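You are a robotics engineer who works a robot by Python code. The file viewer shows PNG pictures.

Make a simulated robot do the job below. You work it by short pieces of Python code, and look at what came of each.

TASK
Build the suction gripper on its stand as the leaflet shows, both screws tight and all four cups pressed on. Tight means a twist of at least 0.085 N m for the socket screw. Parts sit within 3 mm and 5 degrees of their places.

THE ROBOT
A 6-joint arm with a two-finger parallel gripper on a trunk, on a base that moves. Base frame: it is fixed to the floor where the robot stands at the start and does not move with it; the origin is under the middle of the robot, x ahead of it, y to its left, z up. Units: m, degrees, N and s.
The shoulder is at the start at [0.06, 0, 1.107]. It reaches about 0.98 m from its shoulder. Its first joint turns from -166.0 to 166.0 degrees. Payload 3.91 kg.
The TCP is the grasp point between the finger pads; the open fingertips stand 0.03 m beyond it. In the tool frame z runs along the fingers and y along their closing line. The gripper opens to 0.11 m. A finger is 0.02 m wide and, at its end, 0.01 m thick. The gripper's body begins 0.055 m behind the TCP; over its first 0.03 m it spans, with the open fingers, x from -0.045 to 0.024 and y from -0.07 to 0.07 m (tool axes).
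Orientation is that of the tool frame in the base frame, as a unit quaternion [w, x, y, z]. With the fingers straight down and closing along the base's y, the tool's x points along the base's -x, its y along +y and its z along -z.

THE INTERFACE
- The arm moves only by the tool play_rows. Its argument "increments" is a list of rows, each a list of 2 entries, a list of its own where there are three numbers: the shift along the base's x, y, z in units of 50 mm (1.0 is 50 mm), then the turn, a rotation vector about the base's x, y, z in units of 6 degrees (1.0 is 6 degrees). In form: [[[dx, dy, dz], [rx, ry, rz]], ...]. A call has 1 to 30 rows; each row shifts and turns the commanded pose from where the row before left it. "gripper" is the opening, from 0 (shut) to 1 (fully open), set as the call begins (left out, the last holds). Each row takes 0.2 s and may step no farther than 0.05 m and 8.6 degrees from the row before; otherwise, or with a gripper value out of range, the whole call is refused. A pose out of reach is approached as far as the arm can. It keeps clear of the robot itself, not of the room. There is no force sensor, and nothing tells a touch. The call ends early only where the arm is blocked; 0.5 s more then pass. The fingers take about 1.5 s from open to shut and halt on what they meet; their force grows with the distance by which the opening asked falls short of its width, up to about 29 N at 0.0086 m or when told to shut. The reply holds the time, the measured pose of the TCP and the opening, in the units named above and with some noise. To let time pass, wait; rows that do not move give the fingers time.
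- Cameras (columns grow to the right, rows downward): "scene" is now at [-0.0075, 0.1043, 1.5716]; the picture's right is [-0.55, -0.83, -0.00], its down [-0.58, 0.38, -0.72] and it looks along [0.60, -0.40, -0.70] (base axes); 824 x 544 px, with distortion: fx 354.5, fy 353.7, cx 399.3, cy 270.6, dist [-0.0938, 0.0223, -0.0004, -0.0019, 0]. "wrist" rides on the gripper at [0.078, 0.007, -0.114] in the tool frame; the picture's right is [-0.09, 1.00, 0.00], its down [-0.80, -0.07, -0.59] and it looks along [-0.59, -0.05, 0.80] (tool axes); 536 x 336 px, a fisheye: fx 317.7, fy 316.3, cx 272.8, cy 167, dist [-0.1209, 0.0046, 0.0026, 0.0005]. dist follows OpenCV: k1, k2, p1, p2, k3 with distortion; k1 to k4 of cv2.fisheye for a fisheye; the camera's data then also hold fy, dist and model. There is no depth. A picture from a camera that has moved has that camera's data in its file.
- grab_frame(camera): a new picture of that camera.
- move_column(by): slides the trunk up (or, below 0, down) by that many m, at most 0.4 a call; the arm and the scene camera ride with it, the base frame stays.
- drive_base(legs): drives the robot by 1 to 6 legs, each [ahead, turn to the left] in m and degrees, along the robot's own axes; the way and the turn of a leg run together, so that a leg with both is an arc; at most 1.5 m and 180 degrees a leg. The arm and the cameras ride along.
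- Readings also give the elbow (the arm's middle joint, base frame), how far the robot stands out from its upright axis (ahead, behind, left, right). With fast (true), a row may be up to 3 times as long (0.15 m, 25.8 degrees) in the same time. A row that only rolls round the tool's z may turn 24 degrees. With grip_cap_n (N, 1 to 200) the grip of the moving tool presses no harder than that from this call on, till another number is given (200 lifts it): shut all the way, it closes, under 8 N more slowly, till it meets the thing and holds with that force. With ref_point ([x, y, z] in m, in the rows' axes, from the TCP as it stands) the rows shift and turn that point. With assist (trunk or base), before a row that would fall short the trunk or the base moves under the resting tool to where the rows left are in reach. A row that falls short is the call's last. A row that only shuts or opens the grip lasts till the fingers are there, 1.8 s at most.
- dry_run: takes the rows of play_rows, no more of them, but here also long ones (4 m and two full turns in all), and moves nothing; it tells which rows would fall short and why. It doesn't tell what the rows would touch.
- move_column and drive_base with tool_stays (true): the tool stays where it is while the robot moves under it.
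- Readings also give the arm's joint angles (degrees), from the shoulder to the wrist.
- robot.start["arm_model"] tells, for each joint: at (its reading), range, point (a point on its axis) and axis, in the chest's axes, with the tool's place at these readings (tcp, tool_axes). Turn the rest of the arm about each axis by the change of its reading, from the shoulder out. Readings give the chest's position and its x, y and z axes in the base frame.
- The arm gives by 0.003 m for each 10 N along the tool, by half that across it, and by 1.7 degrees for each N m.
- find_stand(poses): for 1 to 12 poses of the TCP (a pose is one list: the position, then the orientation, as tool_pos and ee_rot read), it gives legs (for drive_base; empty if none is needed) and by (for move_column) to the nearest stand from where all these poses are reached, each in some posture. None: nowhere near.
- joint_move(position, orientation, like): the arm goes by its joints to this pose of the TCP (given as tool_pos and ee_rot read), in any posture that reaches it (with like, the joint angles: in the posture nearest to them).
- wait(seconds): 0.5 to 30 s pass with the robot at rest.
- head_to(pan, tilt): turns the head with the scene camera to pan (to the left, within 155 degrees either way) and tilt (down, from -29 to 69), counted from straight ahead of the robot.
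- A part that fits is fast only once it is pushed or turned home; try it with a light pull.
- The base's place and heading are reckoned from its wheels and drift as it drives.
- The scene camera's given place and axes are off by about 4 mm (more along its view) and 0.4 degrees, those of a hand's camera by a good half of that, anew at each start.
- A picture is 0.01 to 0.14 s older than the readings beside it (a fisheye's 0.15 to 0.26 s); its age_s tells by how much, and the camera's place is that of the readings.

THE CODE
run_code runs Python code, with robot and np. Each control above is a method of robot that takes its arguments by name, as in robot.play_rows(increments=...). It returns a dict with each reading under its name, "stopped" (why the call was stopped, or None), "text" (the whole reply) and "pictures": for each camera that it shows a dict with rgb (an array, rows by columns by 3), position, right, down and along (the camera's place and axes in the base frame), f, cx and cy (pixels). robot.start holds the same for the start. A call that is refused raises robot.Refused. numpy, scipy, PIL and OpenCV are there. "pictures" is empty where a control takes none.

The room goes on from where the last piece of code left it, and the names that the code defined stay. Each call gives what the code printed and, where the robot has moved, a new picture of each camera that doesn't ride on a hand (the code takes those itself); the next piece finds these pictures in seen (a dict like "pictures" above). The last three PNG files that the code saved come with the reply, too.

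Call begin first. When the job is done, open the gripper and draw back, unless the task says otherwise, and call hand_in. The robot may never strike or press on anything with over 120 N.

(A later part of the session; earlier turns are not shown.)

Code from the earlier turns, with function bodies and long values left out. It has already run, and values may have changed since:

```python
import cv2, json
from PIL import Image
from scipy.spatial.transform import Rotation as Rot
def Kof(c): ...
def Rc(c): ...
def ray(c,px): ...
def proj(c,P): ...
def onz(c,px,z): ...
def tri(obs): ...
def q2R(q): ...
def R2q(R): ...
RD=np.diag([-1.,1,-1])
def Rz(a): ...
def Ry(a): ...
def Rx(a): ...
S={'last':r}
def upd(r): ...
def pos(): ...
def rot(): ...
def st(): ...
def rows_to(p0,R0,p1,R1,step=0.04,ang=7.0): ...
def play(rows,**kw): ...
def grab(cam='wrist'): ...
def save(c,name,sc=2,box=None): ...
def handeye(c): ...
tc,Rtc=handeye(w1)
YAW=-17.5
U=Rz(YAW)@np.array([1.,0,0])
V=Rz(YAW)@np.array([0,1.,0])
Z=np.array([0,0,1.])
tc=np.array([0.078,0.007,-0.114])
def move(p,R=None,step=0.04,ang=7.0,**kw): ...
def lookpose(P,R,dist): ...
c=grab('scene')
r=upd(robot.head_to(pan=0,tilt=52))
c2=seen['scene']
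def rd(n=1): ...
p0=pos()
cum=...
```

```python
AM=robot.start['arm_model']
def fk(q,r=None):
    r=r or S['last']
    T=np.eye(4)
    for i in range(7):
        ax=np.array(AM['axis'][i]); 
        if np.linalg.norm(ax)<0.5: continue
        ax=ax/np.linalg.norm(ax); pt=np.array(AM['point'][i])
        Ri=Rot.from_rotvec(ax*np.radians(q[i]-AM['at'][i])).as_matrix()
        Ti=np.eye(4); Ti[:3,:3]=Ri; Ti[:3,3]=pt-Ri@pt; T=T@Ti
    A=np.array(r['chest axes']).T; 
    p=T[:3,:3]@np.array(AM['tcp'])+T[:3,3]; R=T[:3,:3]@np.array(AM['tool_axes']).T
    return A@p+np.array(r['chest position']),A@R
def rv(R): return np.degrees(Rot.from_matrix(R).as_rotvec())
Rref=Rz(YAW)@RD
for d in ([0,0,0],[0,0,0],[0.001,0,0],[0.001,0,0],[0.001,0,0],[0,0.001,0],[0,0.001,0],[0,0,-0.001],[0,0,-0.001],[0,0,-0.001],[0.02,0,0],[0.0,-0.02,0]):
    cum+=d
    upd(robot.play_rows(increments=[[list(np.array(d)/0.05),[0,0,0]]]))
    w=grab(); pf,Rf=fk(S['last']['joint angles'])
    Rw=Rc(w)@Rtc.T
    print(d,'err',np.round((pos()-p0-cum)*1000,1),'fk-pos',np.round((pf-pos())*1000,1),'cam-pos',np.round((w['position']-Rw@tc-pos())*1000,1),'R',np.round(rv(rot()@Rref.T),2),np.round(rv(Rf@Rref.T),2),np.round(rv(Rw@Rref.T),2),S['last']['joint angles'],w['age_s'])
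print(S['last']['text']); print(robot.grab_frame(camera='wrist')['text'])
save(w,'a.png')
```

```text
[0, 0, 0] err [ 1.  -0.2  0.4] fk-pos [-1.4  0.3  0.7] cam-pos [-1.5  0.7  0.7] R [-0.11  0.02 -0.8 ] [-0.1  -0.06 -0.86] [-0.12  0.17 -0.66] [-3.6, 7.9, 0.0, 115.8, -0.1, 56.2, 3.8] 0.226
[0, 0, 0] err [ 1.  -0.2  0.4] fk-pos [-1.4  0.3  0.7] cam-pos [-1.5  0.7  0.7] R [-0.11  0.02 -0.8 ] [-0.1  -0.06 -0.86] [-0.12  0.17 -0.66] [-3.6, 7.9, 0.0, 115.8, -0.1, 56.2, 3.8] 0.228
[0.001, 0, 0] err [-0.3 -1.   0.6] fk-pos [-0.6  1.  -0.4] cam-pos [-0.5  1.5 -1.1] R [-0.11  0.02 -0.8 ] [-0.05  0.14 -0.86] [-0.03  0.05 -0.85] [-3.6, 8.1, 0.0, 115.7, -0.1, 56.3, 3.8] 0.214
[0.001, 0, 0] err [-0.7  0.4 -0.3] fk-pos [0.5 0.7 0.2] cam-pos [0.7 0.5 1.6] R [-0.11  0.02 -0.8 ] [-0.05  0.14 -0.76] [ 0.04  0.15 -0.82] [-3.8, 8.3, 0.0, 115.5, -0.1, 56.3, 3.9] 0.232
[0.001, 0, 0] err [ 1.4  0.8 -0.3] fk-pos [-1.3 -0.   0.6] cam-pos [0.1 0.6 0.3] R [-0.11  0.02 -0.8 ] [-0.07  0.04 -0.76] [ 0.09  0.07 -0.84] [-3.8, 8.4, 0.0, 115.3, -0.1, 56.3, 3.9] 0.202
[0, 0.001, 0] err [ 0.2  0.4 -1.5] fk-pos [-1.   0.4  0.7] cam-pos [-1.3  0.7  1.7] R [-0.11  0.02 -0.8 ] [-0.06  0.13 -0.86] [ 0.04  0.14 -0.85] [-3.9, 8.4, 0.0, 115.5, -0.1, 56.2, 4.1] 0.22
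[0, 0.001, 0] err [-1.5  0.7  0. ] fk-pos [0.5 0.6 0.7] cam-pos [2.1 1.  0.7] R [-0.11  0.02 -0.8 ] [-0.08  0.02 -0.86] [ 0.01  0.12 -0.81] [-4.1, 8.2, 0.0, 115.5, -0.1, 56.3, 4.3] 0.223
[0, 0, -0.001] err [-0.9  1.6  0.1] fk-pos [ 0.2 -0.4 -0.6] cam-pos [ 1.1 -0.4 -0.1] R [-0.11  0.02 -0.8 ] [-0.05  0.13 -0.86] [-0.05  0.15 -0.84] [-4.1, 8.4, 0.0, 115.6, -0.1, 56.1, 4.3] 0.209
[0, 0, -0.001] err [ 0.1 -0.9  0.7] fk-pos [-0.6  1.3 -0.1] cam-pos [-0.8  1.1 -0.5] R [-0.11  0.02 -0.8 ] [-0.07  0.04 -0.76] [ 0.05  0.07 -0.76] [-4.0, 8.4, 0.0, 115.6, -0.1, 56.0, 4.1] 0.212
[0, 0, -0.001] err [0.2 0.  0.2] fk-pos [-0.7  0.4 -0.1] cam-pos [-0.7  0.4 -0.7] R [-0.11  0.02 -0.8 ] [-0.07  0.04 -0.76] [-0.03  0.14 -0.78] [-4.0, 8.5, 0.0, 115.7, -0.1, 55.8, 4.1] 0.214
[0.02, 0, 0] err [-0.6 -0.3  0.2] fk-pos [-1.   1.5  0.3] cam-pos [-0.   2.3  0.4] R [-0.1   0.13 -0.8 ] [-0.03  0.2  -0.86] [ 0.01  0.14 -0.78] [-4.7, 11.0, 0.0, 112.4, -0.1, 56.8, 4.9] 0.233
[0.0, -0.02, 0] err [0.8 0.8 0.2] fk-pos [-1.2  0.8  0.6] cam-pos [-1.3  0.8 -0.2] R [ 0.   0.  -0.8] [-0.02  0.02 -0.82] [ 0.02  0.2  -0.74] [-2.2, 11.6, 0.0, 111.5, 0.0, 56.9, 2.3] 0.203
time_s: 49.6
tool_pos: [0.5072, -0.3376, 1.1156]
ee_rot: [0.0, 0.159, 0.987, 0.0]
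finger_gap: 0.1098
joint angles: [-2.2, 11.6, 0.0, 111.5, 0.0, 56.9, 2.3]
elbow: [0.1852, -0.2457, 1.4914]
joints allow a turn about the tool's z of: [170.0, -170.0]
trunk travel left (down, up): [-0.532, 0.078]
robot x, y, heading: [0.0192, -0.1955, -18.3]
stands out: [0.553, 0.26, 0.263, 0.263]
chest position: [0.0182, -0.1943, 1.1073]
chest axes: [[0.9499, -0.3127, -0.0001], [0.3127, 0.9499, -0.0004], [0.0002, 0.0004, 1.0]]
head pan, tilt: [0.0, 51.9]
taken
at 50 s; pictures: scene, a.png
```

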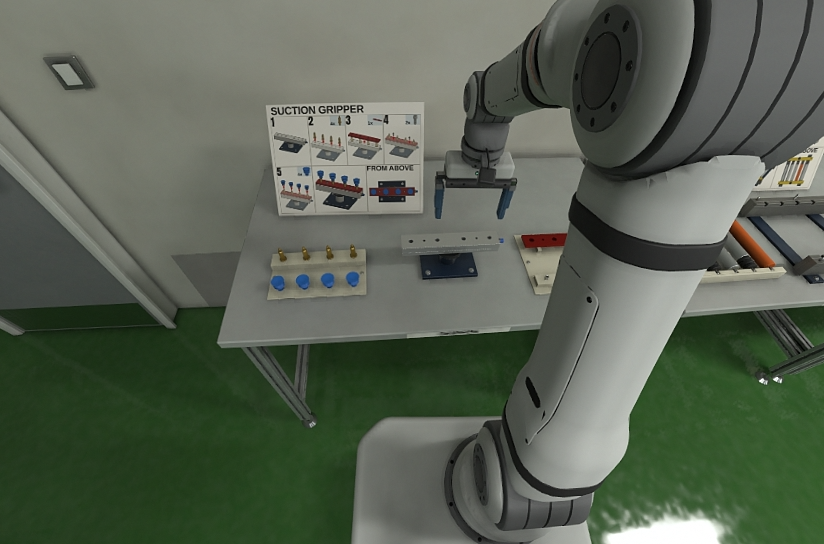

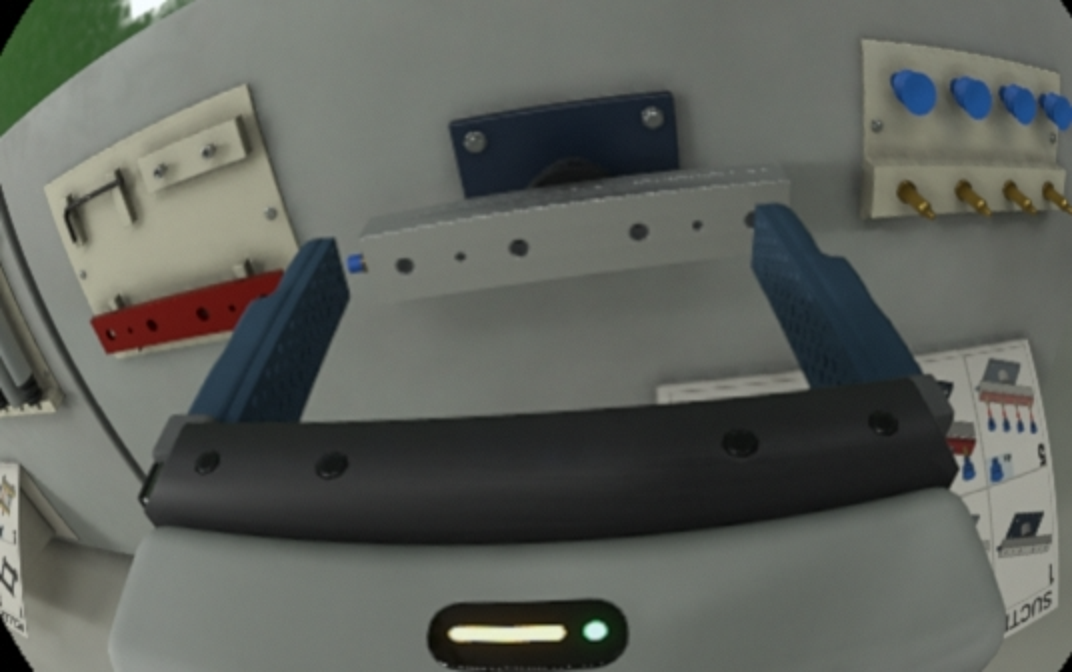

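```python
C={'p':p0+cum+np.array([-0.0004,0.0003,0.0001]),'R':Rot.from_rotvec(np.radians([-0.05,0.08,-0.82])).as_matrix()@Rref}
LOG=[]; PICS=[]
def W(u,v,z): return U*u+V*v+Z*z
def T(p): 
    p=np.array(p); return np.stack([p@U,p@V,p@Z],-1)
def TR(yaw=0,pitch=0,roll=0): return Rz(YAW)@Rx(roll)@Ry(pitch)@Rz(yaw)@RD
def logit():
    e=pos()-C['p']; er=rv(rot()@C['R'].T)
    LOG.append((C['p'].copy(),C['R'].copy(),e,er,S['last']['joint angles'])); return e,er
def go(p=None,R=None,step=0.04,ang=7.0,pad=0,quiet=False,**kw):
    p=C['p'] if p is None else np.array(p,float); R=C['R'] if R is None else R
    rows=rows_to(C['p'],C['R'],p,R,step,ang)+[[[0,0,0],[0,0,0]]]*pad
    r=play(rows,**kw); C['p']=p.copy(); C['R']=R.copy()
    e,er=logit()
    if not quiet: print('t',r['time_s'],'cmd(uvz mm)',np.round(T(p)*1000,1),'err',np.round(T(e)*1000,1),'rerr',np.round(T(er),2),'gap',r['finger_gap'])
    if r.get('stopped'): raise RuntimeError('stopped: '+str(r['stopped'])+'\n'+r['text'])
    return r
def snap(wait=0.0):
    if wait: upd(robot.wait(seconds=wait))
    w=grab(); w=dict(w); w['cp']=C['p'].copy(); w['cR']=C['R'].copy(); w['mp']=pos(); w['mR']=rot(); w['q']=S['last']['joint angles']; w['gap']=S['last']['finger_gap']; w['id']=len(PICS)
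    PICS.append(w); return w
def sheet(ws,name,cols=2,sc=1.25,box=(0,0,536,220)):
    ims=[]
    for w in ws:
        im=(w['rgb'] if isinstance(w,dict) else w)
        if box: im=im[box[1]:box[3],box[0]:box[2]]
        im=cv2.resize(im,None,fx=sc,fy=sc,interpolation=cv2.INTER_CUBIC)
        if isinstance(w,dict): cv2.putText(im,str(w.get('id','')),(4,18),0,0.6,(255,255,0),2)
        ims.append(im)
    while len(ims)%cols: ims.append(ims[0]*0)
    Image.fromarray(np.vstack([np.hstack(ims[i:i+cols]) for i in range(0,len(ims),cols)])).save(name)
for px in [(404,265),(460,256),(518,247),(638,231),(697,225)]:
    print(T(onz(w,np.array(px)/2,0.94)))
print(T(C['p']))
```

```text
[ 0.6647 -0.2541  0.94  ]
[ 0.663  -0.2226  0.94  ]
[ 0.661  -0.1915  0.94  ]
[ 0.6572 -0.1289  0.94  ]
[ 0.6558 -0.0974  0.94  ]
[ 0.5842 -0.1703  1.1155]
at 50 s; pictures: none, as the robot has not moved
```

```python
BC=W(0.66,-0.16,0.94)
def look(P,yaw=0,pitch=0,roll=0,dist=0.24,**kw):
    R=TR(yaw,pitch,roll); p=lookpose(P,R,dist); go(p,R,**kw); return snap(0.5)
ws=[]
for yaw,pitch,roll,dist,dv in [(0,0,0,0.24,0),(0,20,0,0.22,0),(0,0,0,0.22,0.06),(0,0,0,0.22,-0.06),(-45,0,0,0.24,0),(-90,0,0,0.25,0),(-135,0,0,0.24,0),(-165,0,0,0.24,0),(0,-15,0,0.26,0),(45,0,0,0.24,0),(90,0,0,0.25,0),(135,0,0,0.24,0),(165,0,0,0.24,0),(0,10,20,0.25,0),(0,10,-20,0.25,0),(0,5,0,0.33,0)]:
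    R=TR(yaw,pitch,roll)
    # go through intermediate yaw so that the roll never takes the short way over the limit
    cy=np.degrees(np.arctan2(-C['R'][0,1],C['R'][1,1]))-YAW; cy=(cy+180)%360-180
    if abs(cy-yaw)>120: go(W(0.66,-0.16,1.06),TR((cy+yaw)/2),quiet=True)
    ws.append(look(BC+V*dv,yaw,pitch,roll,dist))
sheet(ws[:8],'a.png'); sheet(ws[8:],'b.png')
```

```text
t 50.6 cmd(uvz mm) [ 643.  -157.9 1046.2] err [-0.4  1.1 -0.8] rerr [-0.13  0.1  -0.33] gap 0.1098
t 52.2 cmd(uvz mm) [ 681.5 -158.7 1025.7] err [1.  1.3 0.1] rerr [0.19 0.08 0.05] gap 0.1098
t 53.8 cmd(uvz mm) [ 650.9  -98.7 1027.9] err [-0.7  1.  -0.6] rerr [ 0.26 -0.19  0.01] gap 0.1098
t 55.3 cmd(uvz mm) [ 650.9 -218.7 1027.9] err [ 1.3  0.1 -2. ] rerr [ 0.24 -0.08  0.01] gap 0.1098
t 57.5 cmd(uvz mm) [ 649.5 -146.5 1046.2] err [ 0.9  2.3 -0.9] rerr [-0.22  0.05 -0.02] gap 0.1098
t 59.8 cmd(uvz mm) [ 662.5 -139.1 1055.4] err [ 0.9  1.4 -1.4] rerr [-0.16 -0.02 -0.16] gap 0.1098
t 62.1 cmd(uvz mm) [ 673.5 -149.5 1046.2] err [ 0.  -1.1  0.2] rerr [-0.06  0.1   0.16] gap 0.1098
t 64.0 cmd(uvz mm) [ 677.  -157.6 1046.2] err [ 0.9  0.1 -0.4] rerr [0.22 0.06 0.09] gap 0.1098
t 70.2 cmd(uvz mm) [ 603.7 -157.1 1053.9] err [ 1.  -0.8 -0.7] rerr [-0.06  0.11  0.2 ] gap 0.1098
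t 72.6 cmd(uvz mm) [ 646.5 -170.5 1046.2] err [ 1.1 -0.5 -0.6] rerr [ 0.29  0.18 -0.21] gap 0.1098
t 74.9 cmd(uvz mm) [ 657.5 -180.9 1055.4] err [ 1.  -0.  -0.2] rerr [0.07 0.09 0.09] gap 0.1098
t 77.3 cmd(uvz mm) [ 670.5 -173.5 1046.2] err [ 2.9 -0.   0.2] rerr [-0.08  0.14 -0.17] gap 0.1098
t 79.2 cmd(uvz mm) [ 675.9 -166.4 1046.2] err [ 2.1 -2.1 -1.9] rerr [0.11 0.35 0.09] gap 0.1098
t 85.3 cmd(uvz mm) [ 659.4 -197.8 1051.1] err [ 2.  -1.1 -0.4] rerr [-0.06  0.24 -0.4 ] gap 0.1098
t 87.5 cmd(uvz mm) [ 659.4 -117.6 1049.4] err [ 1.  -1.9 -1.4] rerr [-0.   -0.3  -0.28] gap 0.1098
t 89.1 cmd(uvz mm) [ 624.  -154.5 1132.7] err [ 0.6  1.7 -1.9] rerr [0.27 0.03 0.11] gap 0.1098
at 90 s; pictures: scene, a.png, b.png
```

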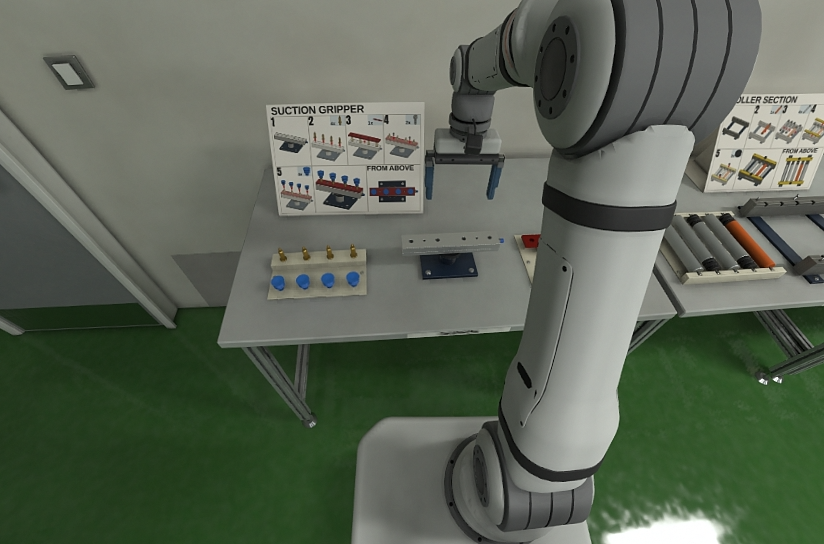

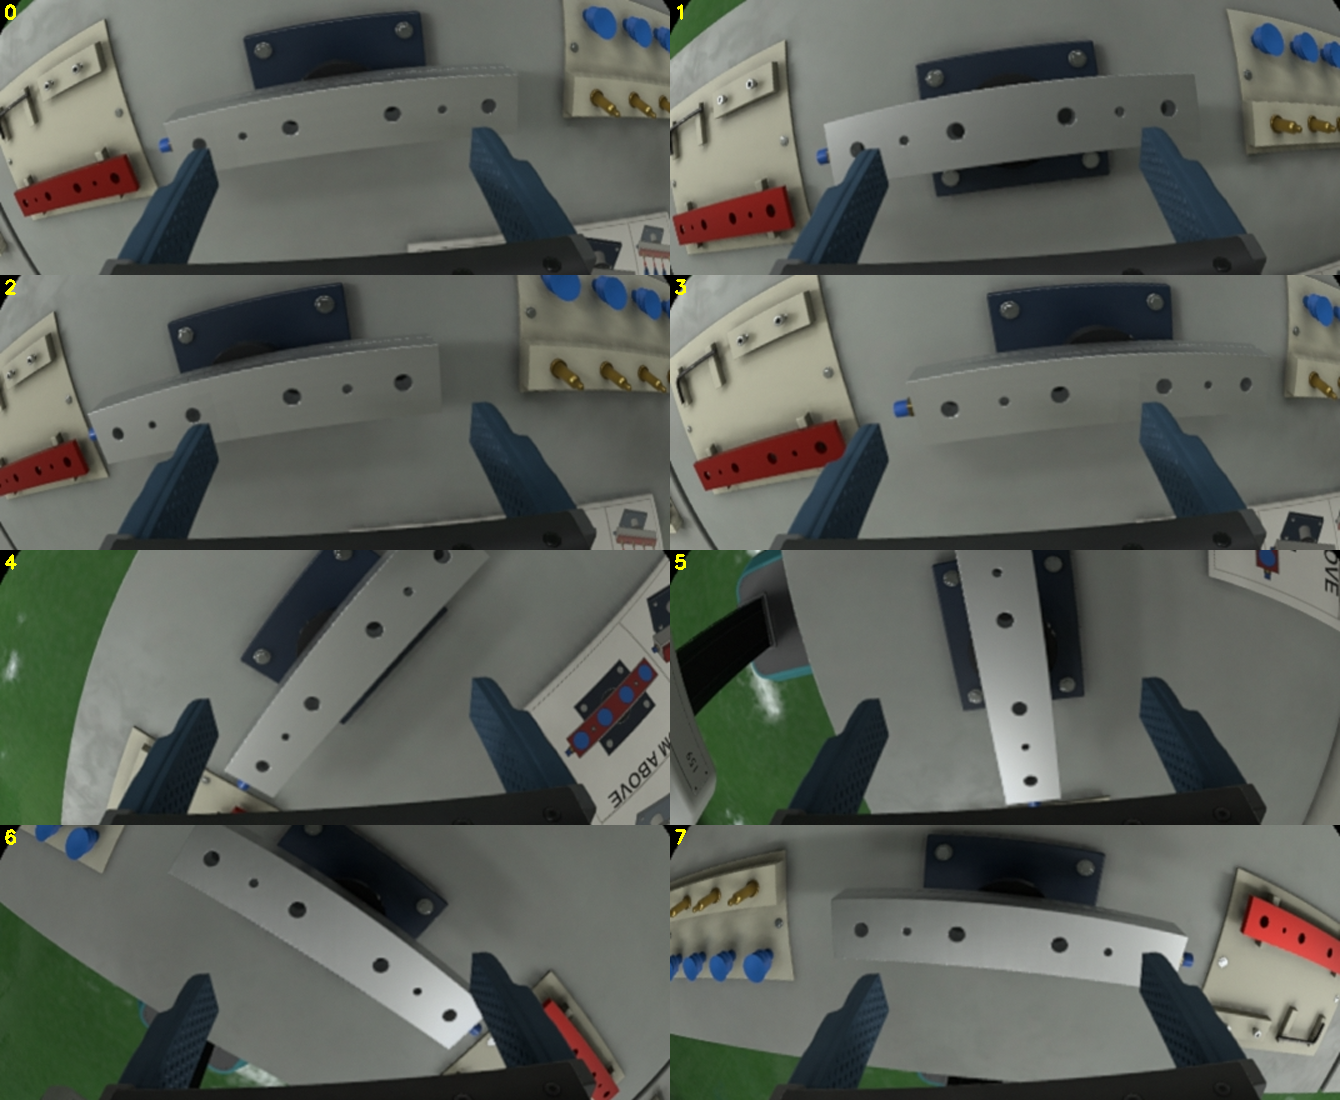

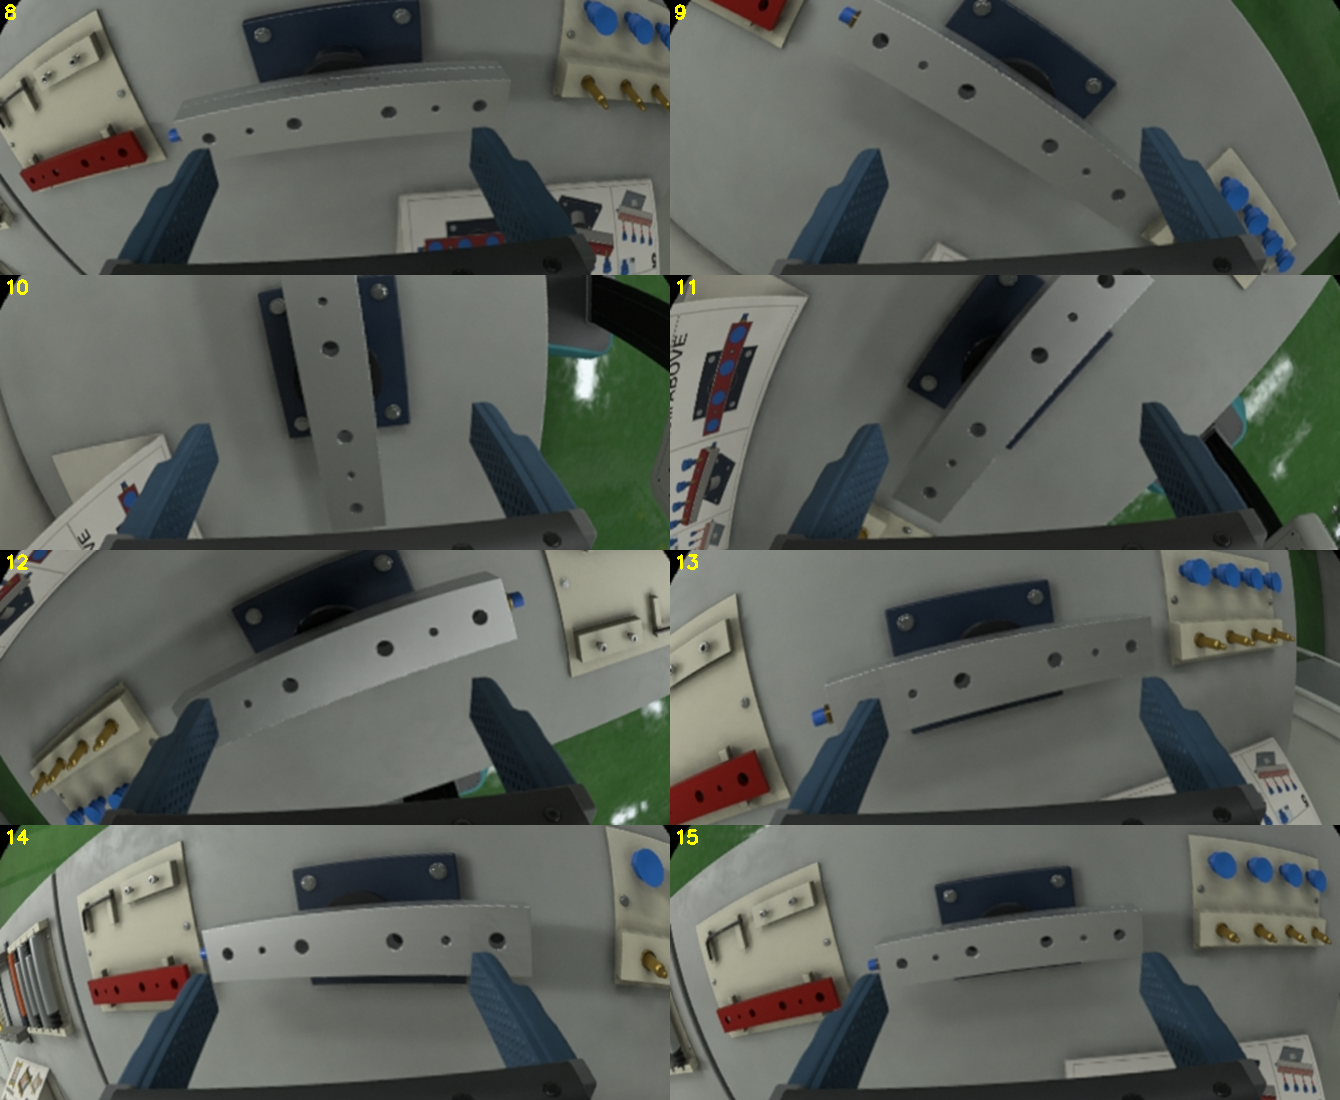

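```python
from scipy.optimize import least_squares
from scipy import ndimage as ndi
HE={'t':tc.copy(),'R':Rtc.copy()}
def cam(w,he=None,p=None,R=None):
    he=he or HE; c=dict(w)
    p=w.get('bp',w['cp']) if p is None else p; R=w.get('bR',w['cR']) if R is None else R
    M=R@he['R']; c['position']=p+R@he['t']; c['right'],c['down'],c['along']=M.T
    return c
def samp(c,px,gray=True):
    im=c['rgb'].astype(np.float32)
    if gray: return ndi.map_coordinates(im.mean(2),[px[:,1],px[:,0]],order=1,mode='nearest')
    return np.stack([ndi.map_coordinates(im[...,k],[px[:,1],px[:,0]],order=1,mode='nearest') for k in range(3)],-1)
def ortho(c,P,hu,hv,res=0.0002,a=None,b=None):
    # picture of plane through P: up = a (U), left = b (V)
    a=U if a is None else a; b=V if b is None else b
    us=np.arange(hu,-hu-1e-9,-res); vs=np.arange(hv,-hv-1e-9,-res)
    G=P+us[:,None,None]*a+vs[None,:,None]*b
    px=proj(c,G.reshape(-1,3)).astype(np.float32).reshape(len(us),len(vs),2)
    return cv2.remap(c['rgb'],px[...,0],px[...,1],cv2.INTER_CUBIC)
def fitcirc(c,P,r0,rng=0.002,sign=1,chan=None,it=3):
    P=np.array(P,float); an=np.linspace(0,2*np.pi,48,endpoint=False)
    D=np.cos(an)[:,None]*U+np.sin(an)[:,None]*V
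    for k in range(it):
        rs=np.linspace(max(r0-rng,0.0002),r0+rng,41)
        px=proj(c,(P+D[:,None,:]*rs[None,:,None]).reshape(-1,3))
        I=samp(c,px) if chan is None else samp(c,px,False)@np.array(chan)
        I=I.reshape(len(an),-1)
        g=ndi.gaussian_filter1d(I,2.5,axis=1,order=1,mode='nearest')*sign
        j=g.argmax(1); rr=rs[j]; wt=np.sqrt(np.maximum(g.max(1),0))
        f=lambda x:(np.hypot(rr*np.cos(an)-x[0],rr*np.sin(an)-x[1])-x[2])*1000*wt/wt.mean()
        s=least_squares(f,[0,0,r0],loss='soft_l1',f_scale=0.2)
        P=P+s.x[0]*U+s.x[1]*V; r0=s.x[2]; rng=max(rng*0.7,0.0012)
    return P,r0,np.sqrt(np.mean(s.fun**2))
def darkspot(c,P,h,r0):
    im=ortho(c,P,h,h,0.0004).astype(np.float32).mean(2); s=r0/0.0004/1.5
    L=ndi.gaussian_laplace(im,s); i,j=np.unravel_index(L.argmax(),L.shape)
    return P+U*(h-i*0.0004)+V*(h-j*0.0004)
# rough start
def px_sheet(id,x,y): return np.array([x-670*(id%2),y-275*((id%8)//2)])/1.25
H0=[]
for a,b,c_ in [((858,150),(1188-30,953),(949,409)),]: pass
P1,_=tri([(cam(PICS[0]),px_sheet(0,392,114)),(cam(PICS[7]),px_sheet(7,957,934)),(cam(PICS[5]),px_sheet(5,1005,620))]); print(T(P1),_)
P2,_=tri([(cam(PICS[0]),px_sheet(0,290,128)),(cam(PICS[7]),px_sheet(7,1060,945)),(cam(PICS[5]),px_sheet(5,1019,708))]); print(T(P2),_)
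d=(P1-P2); mid=(P1+P2)/2; print(np.linalg.norm(d))
H0=[mid+d*k for k in (1.5,1,0.5,-0.5,-1,-1.5)]; HR=[0.005,0.0028,0.005,0.005,0.0028,0.005]
def visible(px,m=9):
    x,y=px
    if not(m<x<536-m and m<y<195-m): return False
    if y>119-m and x<175+m and x>150-(y-119)*0.75-m: return False
    if y>101-m and x>376-m and x<400+(y-101)*0.8+m: return False
    return True
OBS=[]; tiles=[]
for w in PICS[:16]:
    c=cam(w); row=[]
    for k in range(6):
        t=np.zeros((81,81,3),np.uint8)
        if visible(proj(c,H0[k])):
            P=darkspot(c,H0[k],0.008,HR[k]); P,r_,e=fitcirc(c,P,HR[k])
            OBS.append((w['id'],k,proj(c,P),r_,e)); t=ortho(c,P,0.008,0.008); cv2.circle(t,(40,40),int(r_/0.0002),(255,0,0),1)
        row.append(t)
    tiles.append(np.vstack(row))
Image.fromarray(np.hstack(tiles)).save('a.png')
for k in range(6): print(k,np.round([o[3]*1000 for o in OBS if o[1]==k],2),np.round([o[4] for o in OBS if o[1]==k],2))
```

```text
[ 0.6601 -0.1277  0.9372] [array([ 0.6, -0.2]), array([0.6, 0.2]), array([ 0.4, -0. ])]
[ 0.6637 -0.1908  0.9376] [array([ 0.8, -0.6]), array([0.4, 0.2]), array([0.6, 0.4])]
0.06328550594479287
0 [5.2  5.05 5.   5.09 5.16 5.09 4.97 4.84 4.82 4.81 4.92 4.86] [0.22 0.18 0.17 0.17 0.16 0.22 0.28 0.35 0.3  0.31 0.18 0.32]
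1 [2.71 2.84 2.76 2.62 2.75 2.73 2.82 2.62 2.5  2.52 2.45 2.56 2.63 2.59 2.73 2.43] [0.2  0.19 0.18 0.16 0.13 0.13 0.14 0.18 0.26 0.18 0.35 0.22 0.21 0.2  0.17 0.28]
2 [5.08 5.03 5.03 5.1  5.09 5.14 5.19 5.06 5.   5.08 5.   5.13 5.07 5.07 5.1  4.98] [0.2  0.19 0.17 0.17 0.16 0.16 0.18 0.16 0.24 0.28 0.25 0.25 0.16 0.22 0.19 0.23]
3 [5.02 5.1  5.11 4.99 5.   5.1  5.12 5.01 5.14 5.05 5.11 5.11 4.97 5.03 4.87] [0.22 0.2  0.15 0.27 0.22 0.19 0.13 0.27 0.23 0.17 0.17 0.15 0.18 0.17 0.35]
4 [2.6  2.75 2.53 2.7  2.46 2.58 2.61 2.68 2.48 2.78 2.6  2.77 2.73 2.59 2.4  2.4 ] [0.21 0.12 0.31 0.18 0.23 0.32 0.21 0.15 0.26 0.13 0.16 0.13 0.2  0.17 0.23 0.32]
5 [5.02 5.03 4.86 5.   4.95 5.13 5.09 4.93 5.06] [0.22 0.17 0.29 0.25 0.17 0.16 0.11 0.2  0.26]
at 90 s; pictures: a.png
```

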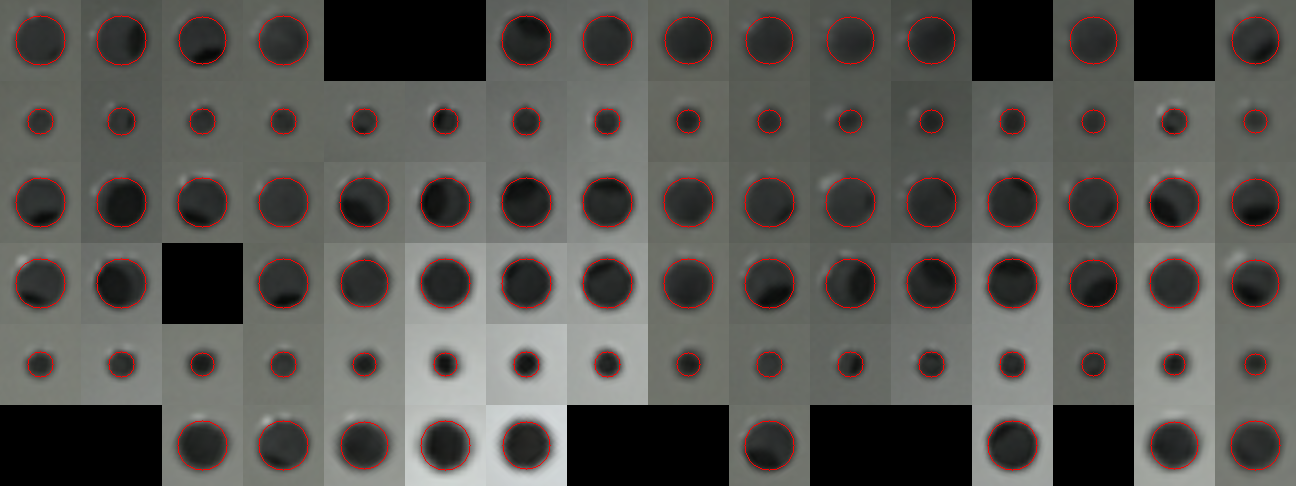

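```python
def ba(use='c',free=0,verbose=True):
    ids=sorted(set(o[0] for o in OBS))
    def unpack(x):
        he={'t':tc+x[:3]/1000,'R':Rot.from_rotvec(np.radians(x[3:6])).as_matrix()@Rtc}
        Hs=np.array(H0)+x[6:24].reshape(6,3)/1000
        return he,Hs
    def f(x):
        he,Hs=unpack(x); res=[]
        for n,i in enumerate(ids):
            w=PICS[i]; p,R=(w['cp'],w['cR']) if use=='c' else (w['mp'],w['mR'])
            if free:
                dx=x[24+6*n:30+6*n]; p=p+dx[:3]/1000; R=Rot.from_rotvec(np.radians(dx[3:])).as_matrix()@R
            c=cam(w,he,p,R); ob=[o for o in OBS if o[0]==i]
            res.append(((proj(c,Hs[[o[1] for o in ob]])-np.array([o[2] for o in ob]))/0.15).ravel())
        res.append(x[:3]/2.5); res.append(x[3:6]/0.3)
        if free: res.append((x[24:].reshape(-1,6)/np.array([free]*3+[0.1]*3)).ravel())
        return np.concatenate(res)
    s=least_squares(f,np.zeros(24+(6*len(ids) if free else 0)))
    he,Hs=unpack(s.x); n=2*len(OBS)
    cov=np.linalg.inv(s.jac.T@s.jac)
    print(use,free,'rms px',np.sqrt(np.mean((s.fun[:n]*0.15)**2)),'he',s.x[:6],'sd',np.sqrt(np.diag(cov))[:9])
    if verbose: print(T(Hs)*1000)
    if free and verbose:
        for n,i in enumerate(ids): print(i,np.round(T(s.x[24+6*n:27+6*n]),2),np.round(T(s.x[27+6*n:30+6*n]),2),'  read',np.round(T(PICS[i]['mp']-PICS[i]['cp'])*1000,1),np.round(T(rv(PICS[i]['mR']@PICS[i]['cR'].T)),2))
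    return he,Hs
ba('m'); ba('c'); he,Hs=ba('c',0.5)
print(np.mean([T(l[2]) for l in LOG],0)*1000,np.mean([T(l[3]) for l in LOG],0))
```

```text
m 0 rms px 0.6227621363345534 he [ 1.1486 -1.3886 -2.4935 -0.3136  0.0964 -0.5367] sd [0.1334 0.1365 0.1636 0.0283 0.0294 0.0338 0.0735 0.0764 0.1295]
[[ 656.4324  -61.5693  934.121 ]
 [ 658.4827  -93.9883  933.784 ]
 [ 660.6067 -126.2969  933.7186]
 [ 664.8109 -191.0006  933.6057]
 [ 666.8899 -223.3877  933.5204]
 [ 669.0375 -255.9784  933.3975]]
c 0 rms px 0.8204932413899699 he [ 0.4151 -1.7776 -0.6502 -0.5245  0.1165 -0.1743] sd [0.1311 0.1336 0.1618 0.0281 0.0291 0.0337 0.0726 0.0754 0.128 ]
[[ 655.9841  -63.3101  935.5189]
 [ 657.7539  -95.0905  935.1641]
 [ 659.6237 -127.0572  935.2404]
 [ 663.3016 -190.9727  935.1714]
 [ 665.1691 -222.9643  935.2449]
 [ 667.2511 -255.4966  934.4518]]
c 0.5 rms px 0.08572205021007097 he [ 0.9201 -0.1875  0.303  -0.1412 -0.0301 -0.1975] sd [0.5574 0.4296 1.1457 0.0742 0.0971 0.1984 0.3784 0.4182 0.7862]
[[ 655.5223  -63.1796  934.8053]
 [ 657.5038  -95.1356  934.7248]
 [ 659.4591 -127.0618  934.795 ]
 [ 663.3269 -190.9594  934.9036]
 [ 665.2626 -222.9179  934.9226]
 [ 667.2029 -254.9705  934.9436]]
0 [-0.41  0.24 -0.43] [ 0.07  0.04 -0.12]   read [-0.3  0.9 -0.8] [ 0.    0.   -0.33]
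1 [-0.33  0.65  0.46] [0.04 0.03 0.05]   read [ 1.1  1.1 -0.3] [0.19 0.08 0.05]
2 [-0.73  0.52  0.11] [-0.02  0.04  0.06]   read [-0.6  1.  -0.4] [ 0.36 -0.06  0.01]
3 [ 0.11  0.64 -0.45] [-0.04 -0.01  0.1 ]   read [ 1.1  0.1 -1.6] [ 0.02 -0.11  0.12]
4 [ 0.17  0.23 -0.05] [-0.02 -0.01  0.24]   read [ 1.   2.  -1.1] [-0.14 -0.08  0.24]
5 [-0.5   0.24  0.1 ] [ 0.01  0.04 -0.03]   read [ 0.8  1.3 -1.5] [-0.16 -0.02 -0.07]
6 [-1.06 -0.44  0.32] [-0.05  0.08  0.01]   read [ 0.5  0.1 -0.3] [-0.06  0.1   0.16]
7 [-0.37 -0.14  0.75] [0.05 0.04 0.06]   read [ 2.1  1.3 -0.2] [0.22 0.06 0.09]
8 [ 0.15  0.08 -0.41] [-0.05  0.    0.03]   read [ 1.4 -0.8 -0.8] [0.07 0.13 0.1 ]
9 [ 0.35 -0.1   0.04] [ 0.12 -0.02 -0.23]   read [ 1.7 -0.7 -1. ] [ 0.41 -0.02 -0.21]
10 [ 0.42 -0.16  0.02] [-0.05 -0.04  0.11]   read [ 1.  -0.4 -0.5] [ 0.09 -0.07 -0.07]
11 [ 0.72 -0.4  -0.1 ] [-0.05 -0.06 -0.13]   read [ 2.8 -0.1  0.1] [-0.08  0.14 -0.33]
12 [ 0.19 -0.44 -0.12] [-0.05 -0.02  0.01]   read [ 2.  -2.2 -1.6] [ 0.22  0.23 -0.13]
13 [ 0.74 -0.9  -0.22] [-0.08 -0.06 -0.12]   read [ 1.9 -1.3 -0.3] [-0.07  0.21 -0.27]
14 [ 1.32 -1.29  0.12] [-0.01 -0.1  -0.15]   read [ 1.  -1.4 -1.3] [-0.   -0.3  -0.28]
15 [-0.77  1.25 -0.14] [0.14 0.11 0.11]   read [ 0.7  1.6 -1.9] [ 0.05 -0.01  0.12]
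[ 0.9848  0.0005 -0.8294] [ 0.0487  0.0506 -0.0404]
at 90 s; pictures: none, as the robot has not moved
```

```python
C['p']=C['p']+W(0.001,0,-0.0008)
for w in PICS: w['cp']=w['cp']+W(0.001,0,-0.0008)
he,Hs=ba('c',0.6,False); HE.update(he); HOLES=Hs.copy(); print(T(HOLES)*1000)
# rough positions
for n,(a,b) in enumerate([((1227,936),(598,99)),((1265,932),(638,101))]):
    print(T(tri([(cam(PICS[15]),px_sheet(15,*a)),(cam(PICS[0]),px_sheet(0,*b))])[0]))
print(T(tri([(cam(PICS[15]),px_sheet(15,1221,864)),(cam(PICS[0]),px_sheet(0,598,20))])[0]))
print(T(onz(c2,(353,252),0.90)),T(onz(c2,(282,256),0.90)),T(onz(c2,(353,277),0.89)),T(onz(c2,(278,281),0.89)))
print('right',T(onz(c2,(565,237),0.89)),T(onz(c2,(546,276),0.88)),T(onz(c2,(565,275),0.88)),T(onz(c2,(600,277),0.88)))
```

```text
c 0.6 rms px 0.08457814099059667 he [ 0.9263 -0.2247  0.2954 -0.1442 -0.0329 -0.2136] sd [0.6093 0.4568 1.2823 0.0765 0.1006 0.208  0.4054 0.4739 0.9048]
[[ 656.495   -63.1893  934.0424]
 [ 658.4865  -95.1446  933.963 ]
 [ 660.4509 -127.0675  934.0303]
 [ 664.337  -190.9593  934.1352]
 [ 666.2818 -222.9147  934.1541]
 [ 668.2297 -254.9603  934.1772]]
[0.6813 0.1035 0.8482]
[0.6678 0.1545 0.8678]
[0.5888 0.0728 0.8776]
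[0.6549 0.0757 0.9   ] [0.6446 0.2509 0.9   ] [0.5848 0.072  0.89  ] [0.5751 0.2498 0.89  ]
right [ 0.7104 -0.481   0.89  ] [ 0.5887 -0.398   0.88  ] [ 0.591  -0.4475  0.88  ] [ 0.5833 -0.5366  0.88  ]
at 90 s; pictures: none, as the robot has not moved
```

```python
ws=[]
go(W(0.60,0.12,1.08),TR(0))
for P,yaw,pitch,roll,dist in [(W(0.65,0.10,0.90),0,0,0,0.22),(W(0.645,0.21,0.90),0,0,0,0.22),(W(0.62,0.16,0.89),0,22,0,0.25),(W(0.65,0.13,0.905),0,-30,0,0.22),(W(0.585,0.13,0.89),0,-30,0,0.225),(W(0.585,0.20,0.89),0,0,0,0.22),(W(0.585,0.11,0.89),0,0,0,0.22),(W(0.62,0.16,0.89),-70,0,0,0.25)]:
    ws.append(look(P,yaw,pitch,roll,dist))
sheet(ws,'a.png')
save(ws[3],'b.png',4,(130,10,430,190)); save(ws[4],'c.png',4,(130,10,430,190))
```

```text
t 91.6 cmd(uvz mm) [ 600.  120. 1080.] err [-0.3 -1.1  0.4] rerr [-0.23 -0.03 -0.22] gap 0.1098
t 92.6 cmd(uvz mm) [640.9 101.3 987.9] err [-1.1 -0.4 -2.8] rerr [-0.02  0.11 -0.11] gap 0.1098
t 94.1 cmd(uvz mm) [635.9 211.3 987.9] err [-2.7  2.6 -0.6] rerr [-0.24  0.08 -0.11] gap 0.1098
t 95.8 cmd(uvz mm) [ 643.8  162.5 1004.8] err [-0.3  1.  -0.6] rerr [-0.04  0.16 -0.07] gap 0.1098
t 98.3 cmd(uvz mm) [598.2 131.3 976.6] err [-0.9 -0.3  1.6] rerr [-0.07 -0.02 -0.02] gap 0.1098
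t 99.7 cmd(uvz mm) [529.2 131.5 964.5] err [-0.8  0.2  1.4] rerr [-0.12 -0.4  -0.05] gap 0.1098
t 101.6 cmd(uvz mm) [575.9 201.3 977.9] err [0.3 0.7 1.5] rerr [ 0.24 -0.08 -0.33] gap 0.1098
t 103.1 cmd(uvz mm) [575.9 111.3 977.9] err [-0.2  1.5  0.9] rerr [ 0.39 -0.29 -0.33] gap 0.1098
t 105.9 cmd(uvz mm) [ 615.2  180.5 1005.4] err [-0.7  1.7 -0.4] rerr [-0.31  0.15 -0.07] gap 0.1098
at 106 s; pictures: scene, a.png, b.png, c.png
```

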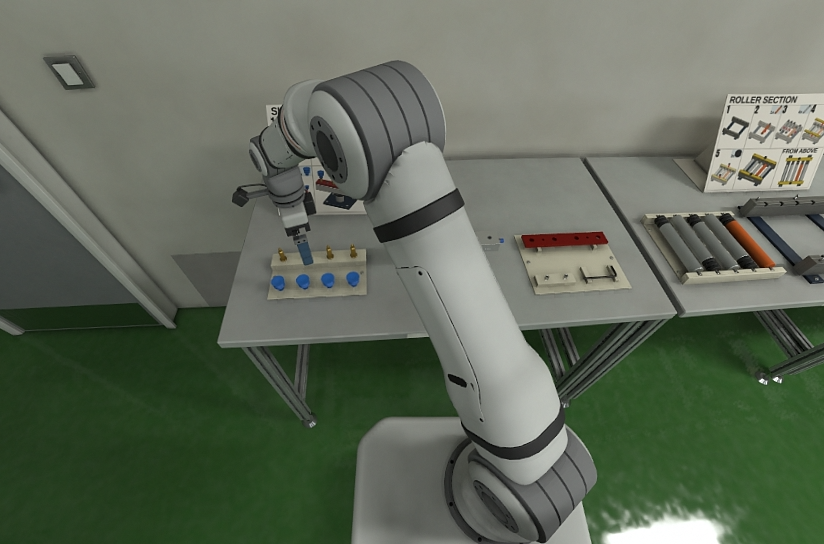

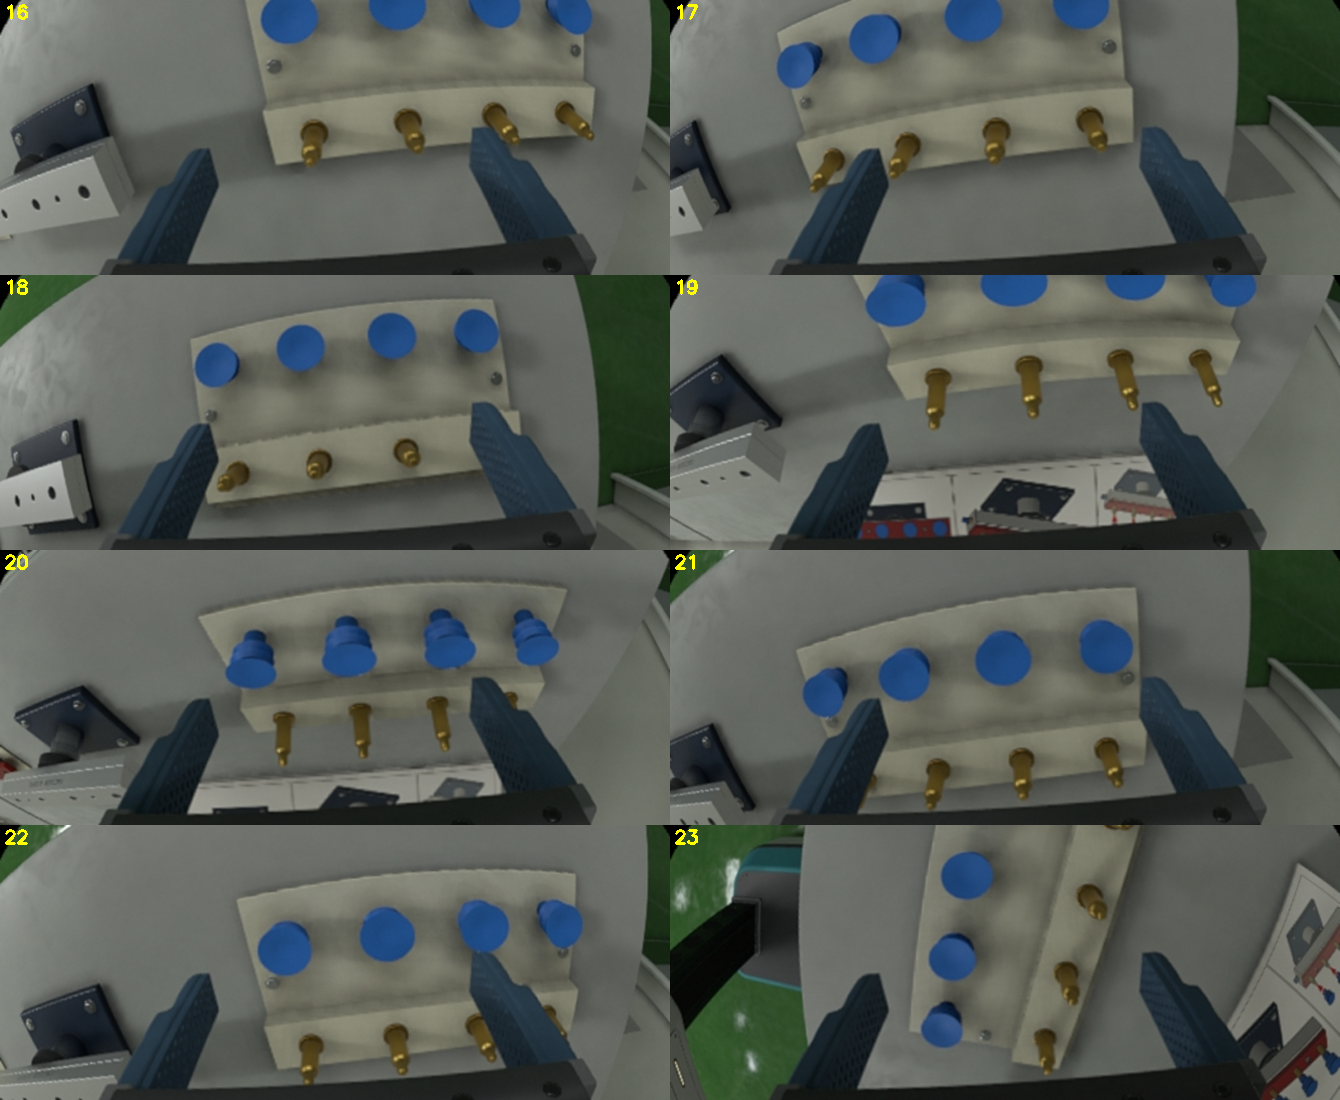

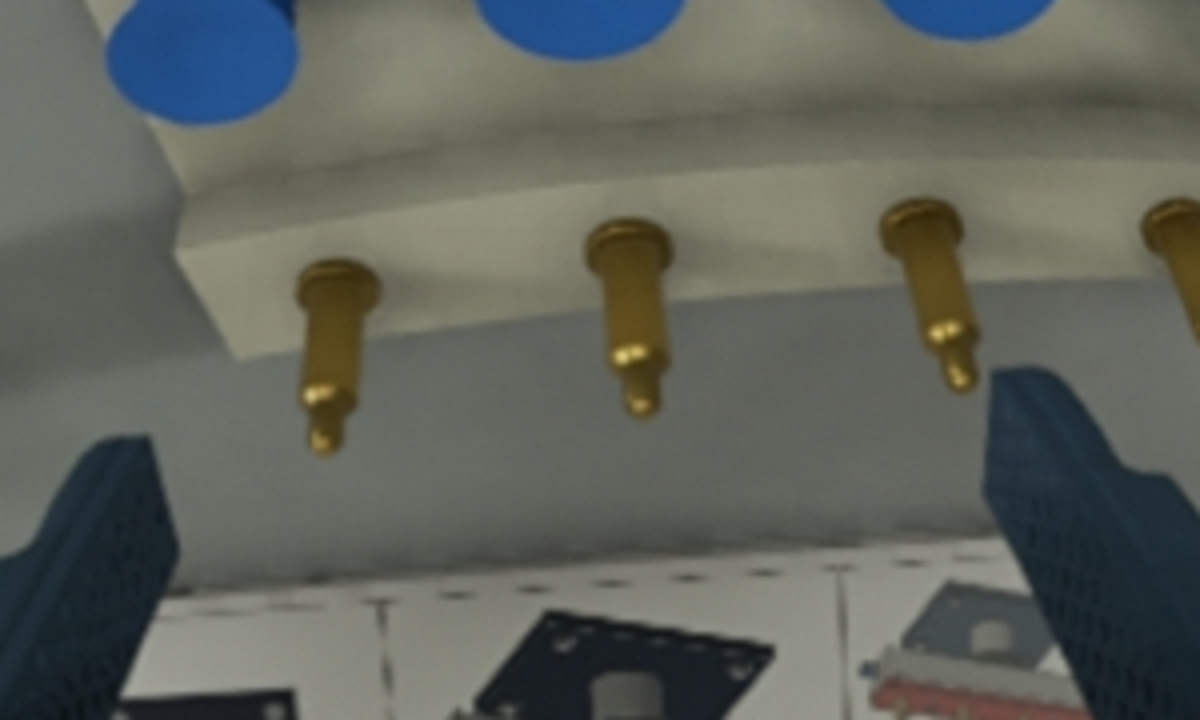

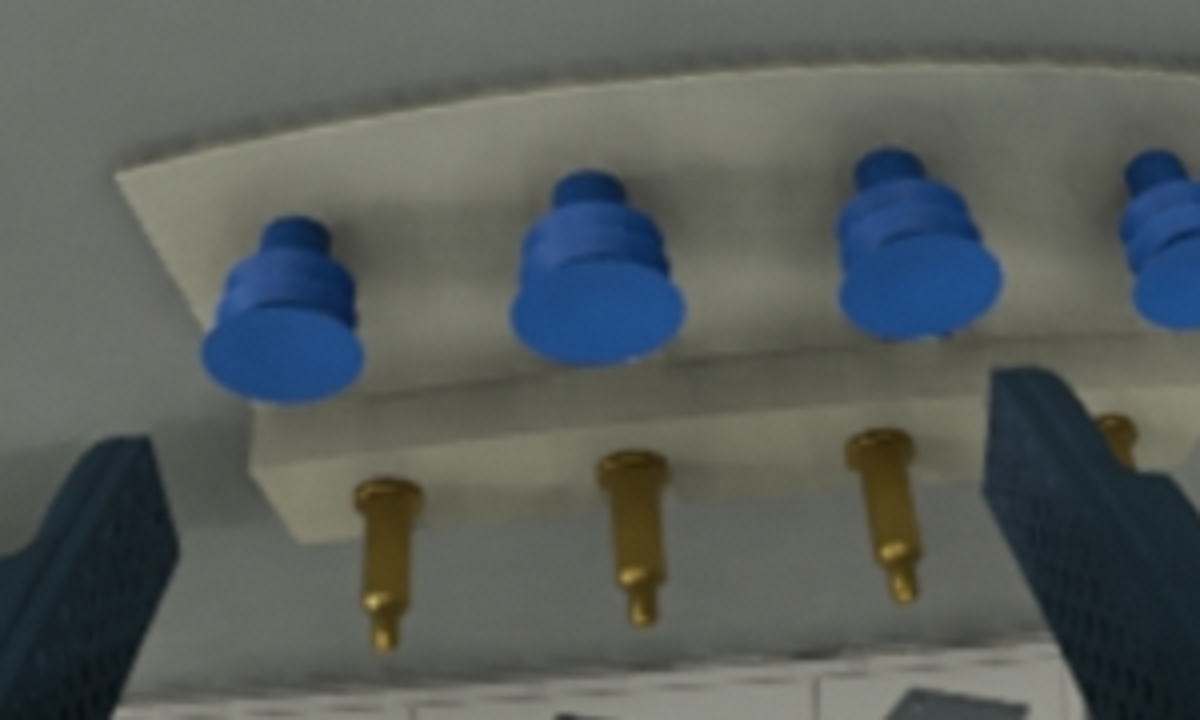

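```python
AN=np.linspace(0,2*np.pi,40,endpoint=False)
def frame(ax):
    ax=np.array(ax,float); ax/=np.linalg.norm(ax); a=np.cross(V,ax); a/=np.linalg.norm(a); b=np.cross(ax,a); return a,b,ax
def rings(c,P,prof,ax=Z):
    a,b,ax=frame(ax); D=np.cos(AN)[:,None]*a+np.sin(AN)[:,None]*b
    G=np.array([P+ax*z/1000+D*r/1000 for z,r in prof])
    return proj(c,G.reshape(-1,3)).reshape(len(prof),-1,2)
def rend(c,P,prof,box,ax=Z,ss=8,blur=0.9):
    x0,y0,x1,y1=box; im=np.zeros(((y1-y0)*ss,(x1-x0)*ss),np.uint8)
    Rg=(rings(c,P,prof,ax)-[x0,y0]+0.5)*ss-0.5
    for i in range(len(prof)-1):
        h=cv2.convexHull(np.round(np.vstack(Rg[i:i+2])*16).astype(np.int32)); cv2.fillConvexPoly(im,h,255,cv2.LINE_8,4)
    m=cv2.resize(im.astype(np.float32)/255,(x1-x0,y1-y0),interpolation=cv2.INTER_AREA)
    return cv2.GaussianBlur(m,(0,0),blur) if blur else m
def bbox(c,P,prof,ax=Z,m=7):
    g=rings(c,P,prof,ax).reshape(-1,2); h,w_=c['rgb'].shape[:2]
    return (max(0,int(g[:,0].min())-m),max(0,int(g[:,1].min())-m),min(w_,int(g[:,0].max())+m),min(h,int(g[:,1].max())+m))
def brass(rgb):
    f=rgb.astype(np.float32); ch=(f[...,0]-f[...,2])/(f[...,0]+f[...,2]+10)
    return np.clip((ch-0.12)/(0.50-0.12),0,1)
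def blue(rgb):
    f=rgb.astype(np.float32); ch=(f[...,2]-f[...,0])/(f[...,0]+f[...,2]+10)
    return np.clip((ch+0.02)/(0.55),0,1)
def overlay(c,items,box,sc=6,col=(255,0,0)):
    x0,y0,x1,y1=box; im=cv2.resize(c['rgb'][y0:y1,x0:x1],None,fx=sc,fy=sc,interpolation=cv2.INTER_CUBIC)
    for it in items:
        P,prof=it[:2]; ax=it[2] if len(it)>2 else Z
        m=np.zeros(im.shape[:2],np.uint8); Rg=(rings(c,P,prof,ax)-[x0,y0]+0.5)*sc-0.5
        for i in range(len(prof)-1):
            h=cv2.convexHull(np.round(np.vstack(Rg[i:i+2])*16).astype(np.int32)); cv2.fillConvexPoly(m,h,255,cv2.LINE_8,4)
        cs,_=cv2.findContours(m,cv2.RETR_EXTERNAL,cv2.CHAIN_APPROX_NONE); cv2.drawContours(im,cs,-1,col,1)
    return im
def tile(ims,name,cols=4):
    h=max(i.shape[0] for i in ims); w_=max(i.shape[1] for i in ims); cols=min(cols,len(ims))
    out=np.zeros((h*((len(ims)+cols-1)//cols),w_*cols,3),np.uint8)
    for n,i in enumerate(ims): out[n//cols*h:n//cols*h+i.shape[0],n%cols*w_:n%cols*w_+i.shape[1]]=i
    Image.fromarray(out).save(name)
def ps(id,x,y): return np.array([x-670*(id%2),y-275*((id%8)//2)])/1.25
tips={0:[(16,311,159),(17,816,187),(19,934,424),(20,283,761)],1:[(16,418,148),(17,896,173),(19,1034,412),(20,363,753)],2:[(16,515,140),(17,994,157),(19,1133,405),(20,445,745)],3:[(16,590,135),(17,1101,144),(19,1218,401)]}
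ST=[]
for k in range(4):
    P,e=tri([(cam(PICS[i]),ps(i,x,y)) for i,x,y in tips[k]]); print(T(P)*1000,e); ST.append(P)
P,e=tri([(cam(PICS[i]),ps(i,x,y)) for i,x,y in [(16,314,131),(19,937,378),(20,284,718),(22,311,1044)]]); print('collar',T(P)*1000,e)
cups={0:[(18,216,364),(20,251,673),(22,285,949),(17,796,66)],1:[(18,301,348),(20,349,661),(22,387,935),(17,874,39)],2:[(18,392,335),(20,450,653),(22,484,927),(21,1003,658)],3:[(18,476,331),(20,537,651),(22,562,924),(21,1106,648)]}
CU=[]
for k in range(4):
    P,e=tri([(cam(PICS[i]),ps(i,x,y)) for i,x,y in cups[k]]); print(T(P)*1000,e); CU.append(P)
P,e=tri([(cam(PICS[i]),ps(i,x,y)) for i,x,y in [(18,191,340),(20,199,616),(22,238,899),(21,797,650)]]); print('tray corner',T(P)*1000,e)
P,e=tri([(cam(PICS[i]),ps(i,x,y)) for i,x,y in [(16,276,164),(19,905,400),(20,253,731),(18,207,505)]]); print('block corner',T(P)*1000,e)
```

```text
[670.4587  81.5913 906.7832] [array([-1.1,  1.1]), array([ 1.2, -1.9]), array([-1.2,  0.6]), array([0.8, 0.5])]
[667.4853 141.9139 906.4048] [array([-1.8,  0.3]), array([ 1.7, -1.8]), array([-1.9,  0.7]), array([1.6, 0.8])]
[662.8341 201.8756 907.3036] [array([-2.3, -0.7]), array([ 2.6, -1.4]), array([-1.4,  0.2]), array([1. , 1.6])]
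[657.5038 261.5168 909.4358] [array([-1.4, -0.6]), array([ 2. , -1.4]), array([-0.3,  1.8])]
collar [668.773   82.1179 870.259 ] [array([-0. , -0.4]), array([-0.4, -0.6]), array([0.9, 0. ]), array([-0.6,  0.8])]
[589.338   77.1282 882.3614] [array([-0.5,  0.7]), array([0.7, 0.1]), array([-1.1,  2.3]), array([ 0.9, -2.9])]
[586.1564 136.6974 882.527 ] [array([-1. ,  0.1]), array([ 0.9, -0.5]), array([-1. ,  3.2]), array([ 1.2, -2.8])]
[580.9162 196.6783 882.7827] [array([-1. , -0.9]), array([ 1.5, -1.5]), array([-0.1,  1.4]), array([-0.3,  1.1])]
[577.6017 256.0569 882.2186] [array([-0.7, -1.1]), array([ 1.1, -1.5]), array([0.2, 2.3]), array([-0.6,  0.4])]
tray corner [561.4061  45.7051 850.8921] [array([ 0. , -0.3]), array([ 0.2, -0.1]), array([-0.6,  0.9]), array([ 0.4, -0.5])]
block corner [693.4673  51.0281 866.4574] [array([-1.5,  0.2]), array([-1.2, -0.6]), array([2.1, 0.3]), array([ 0.1, -0. ])]
at 106 s; pictures: none, as the robot has not moved
```

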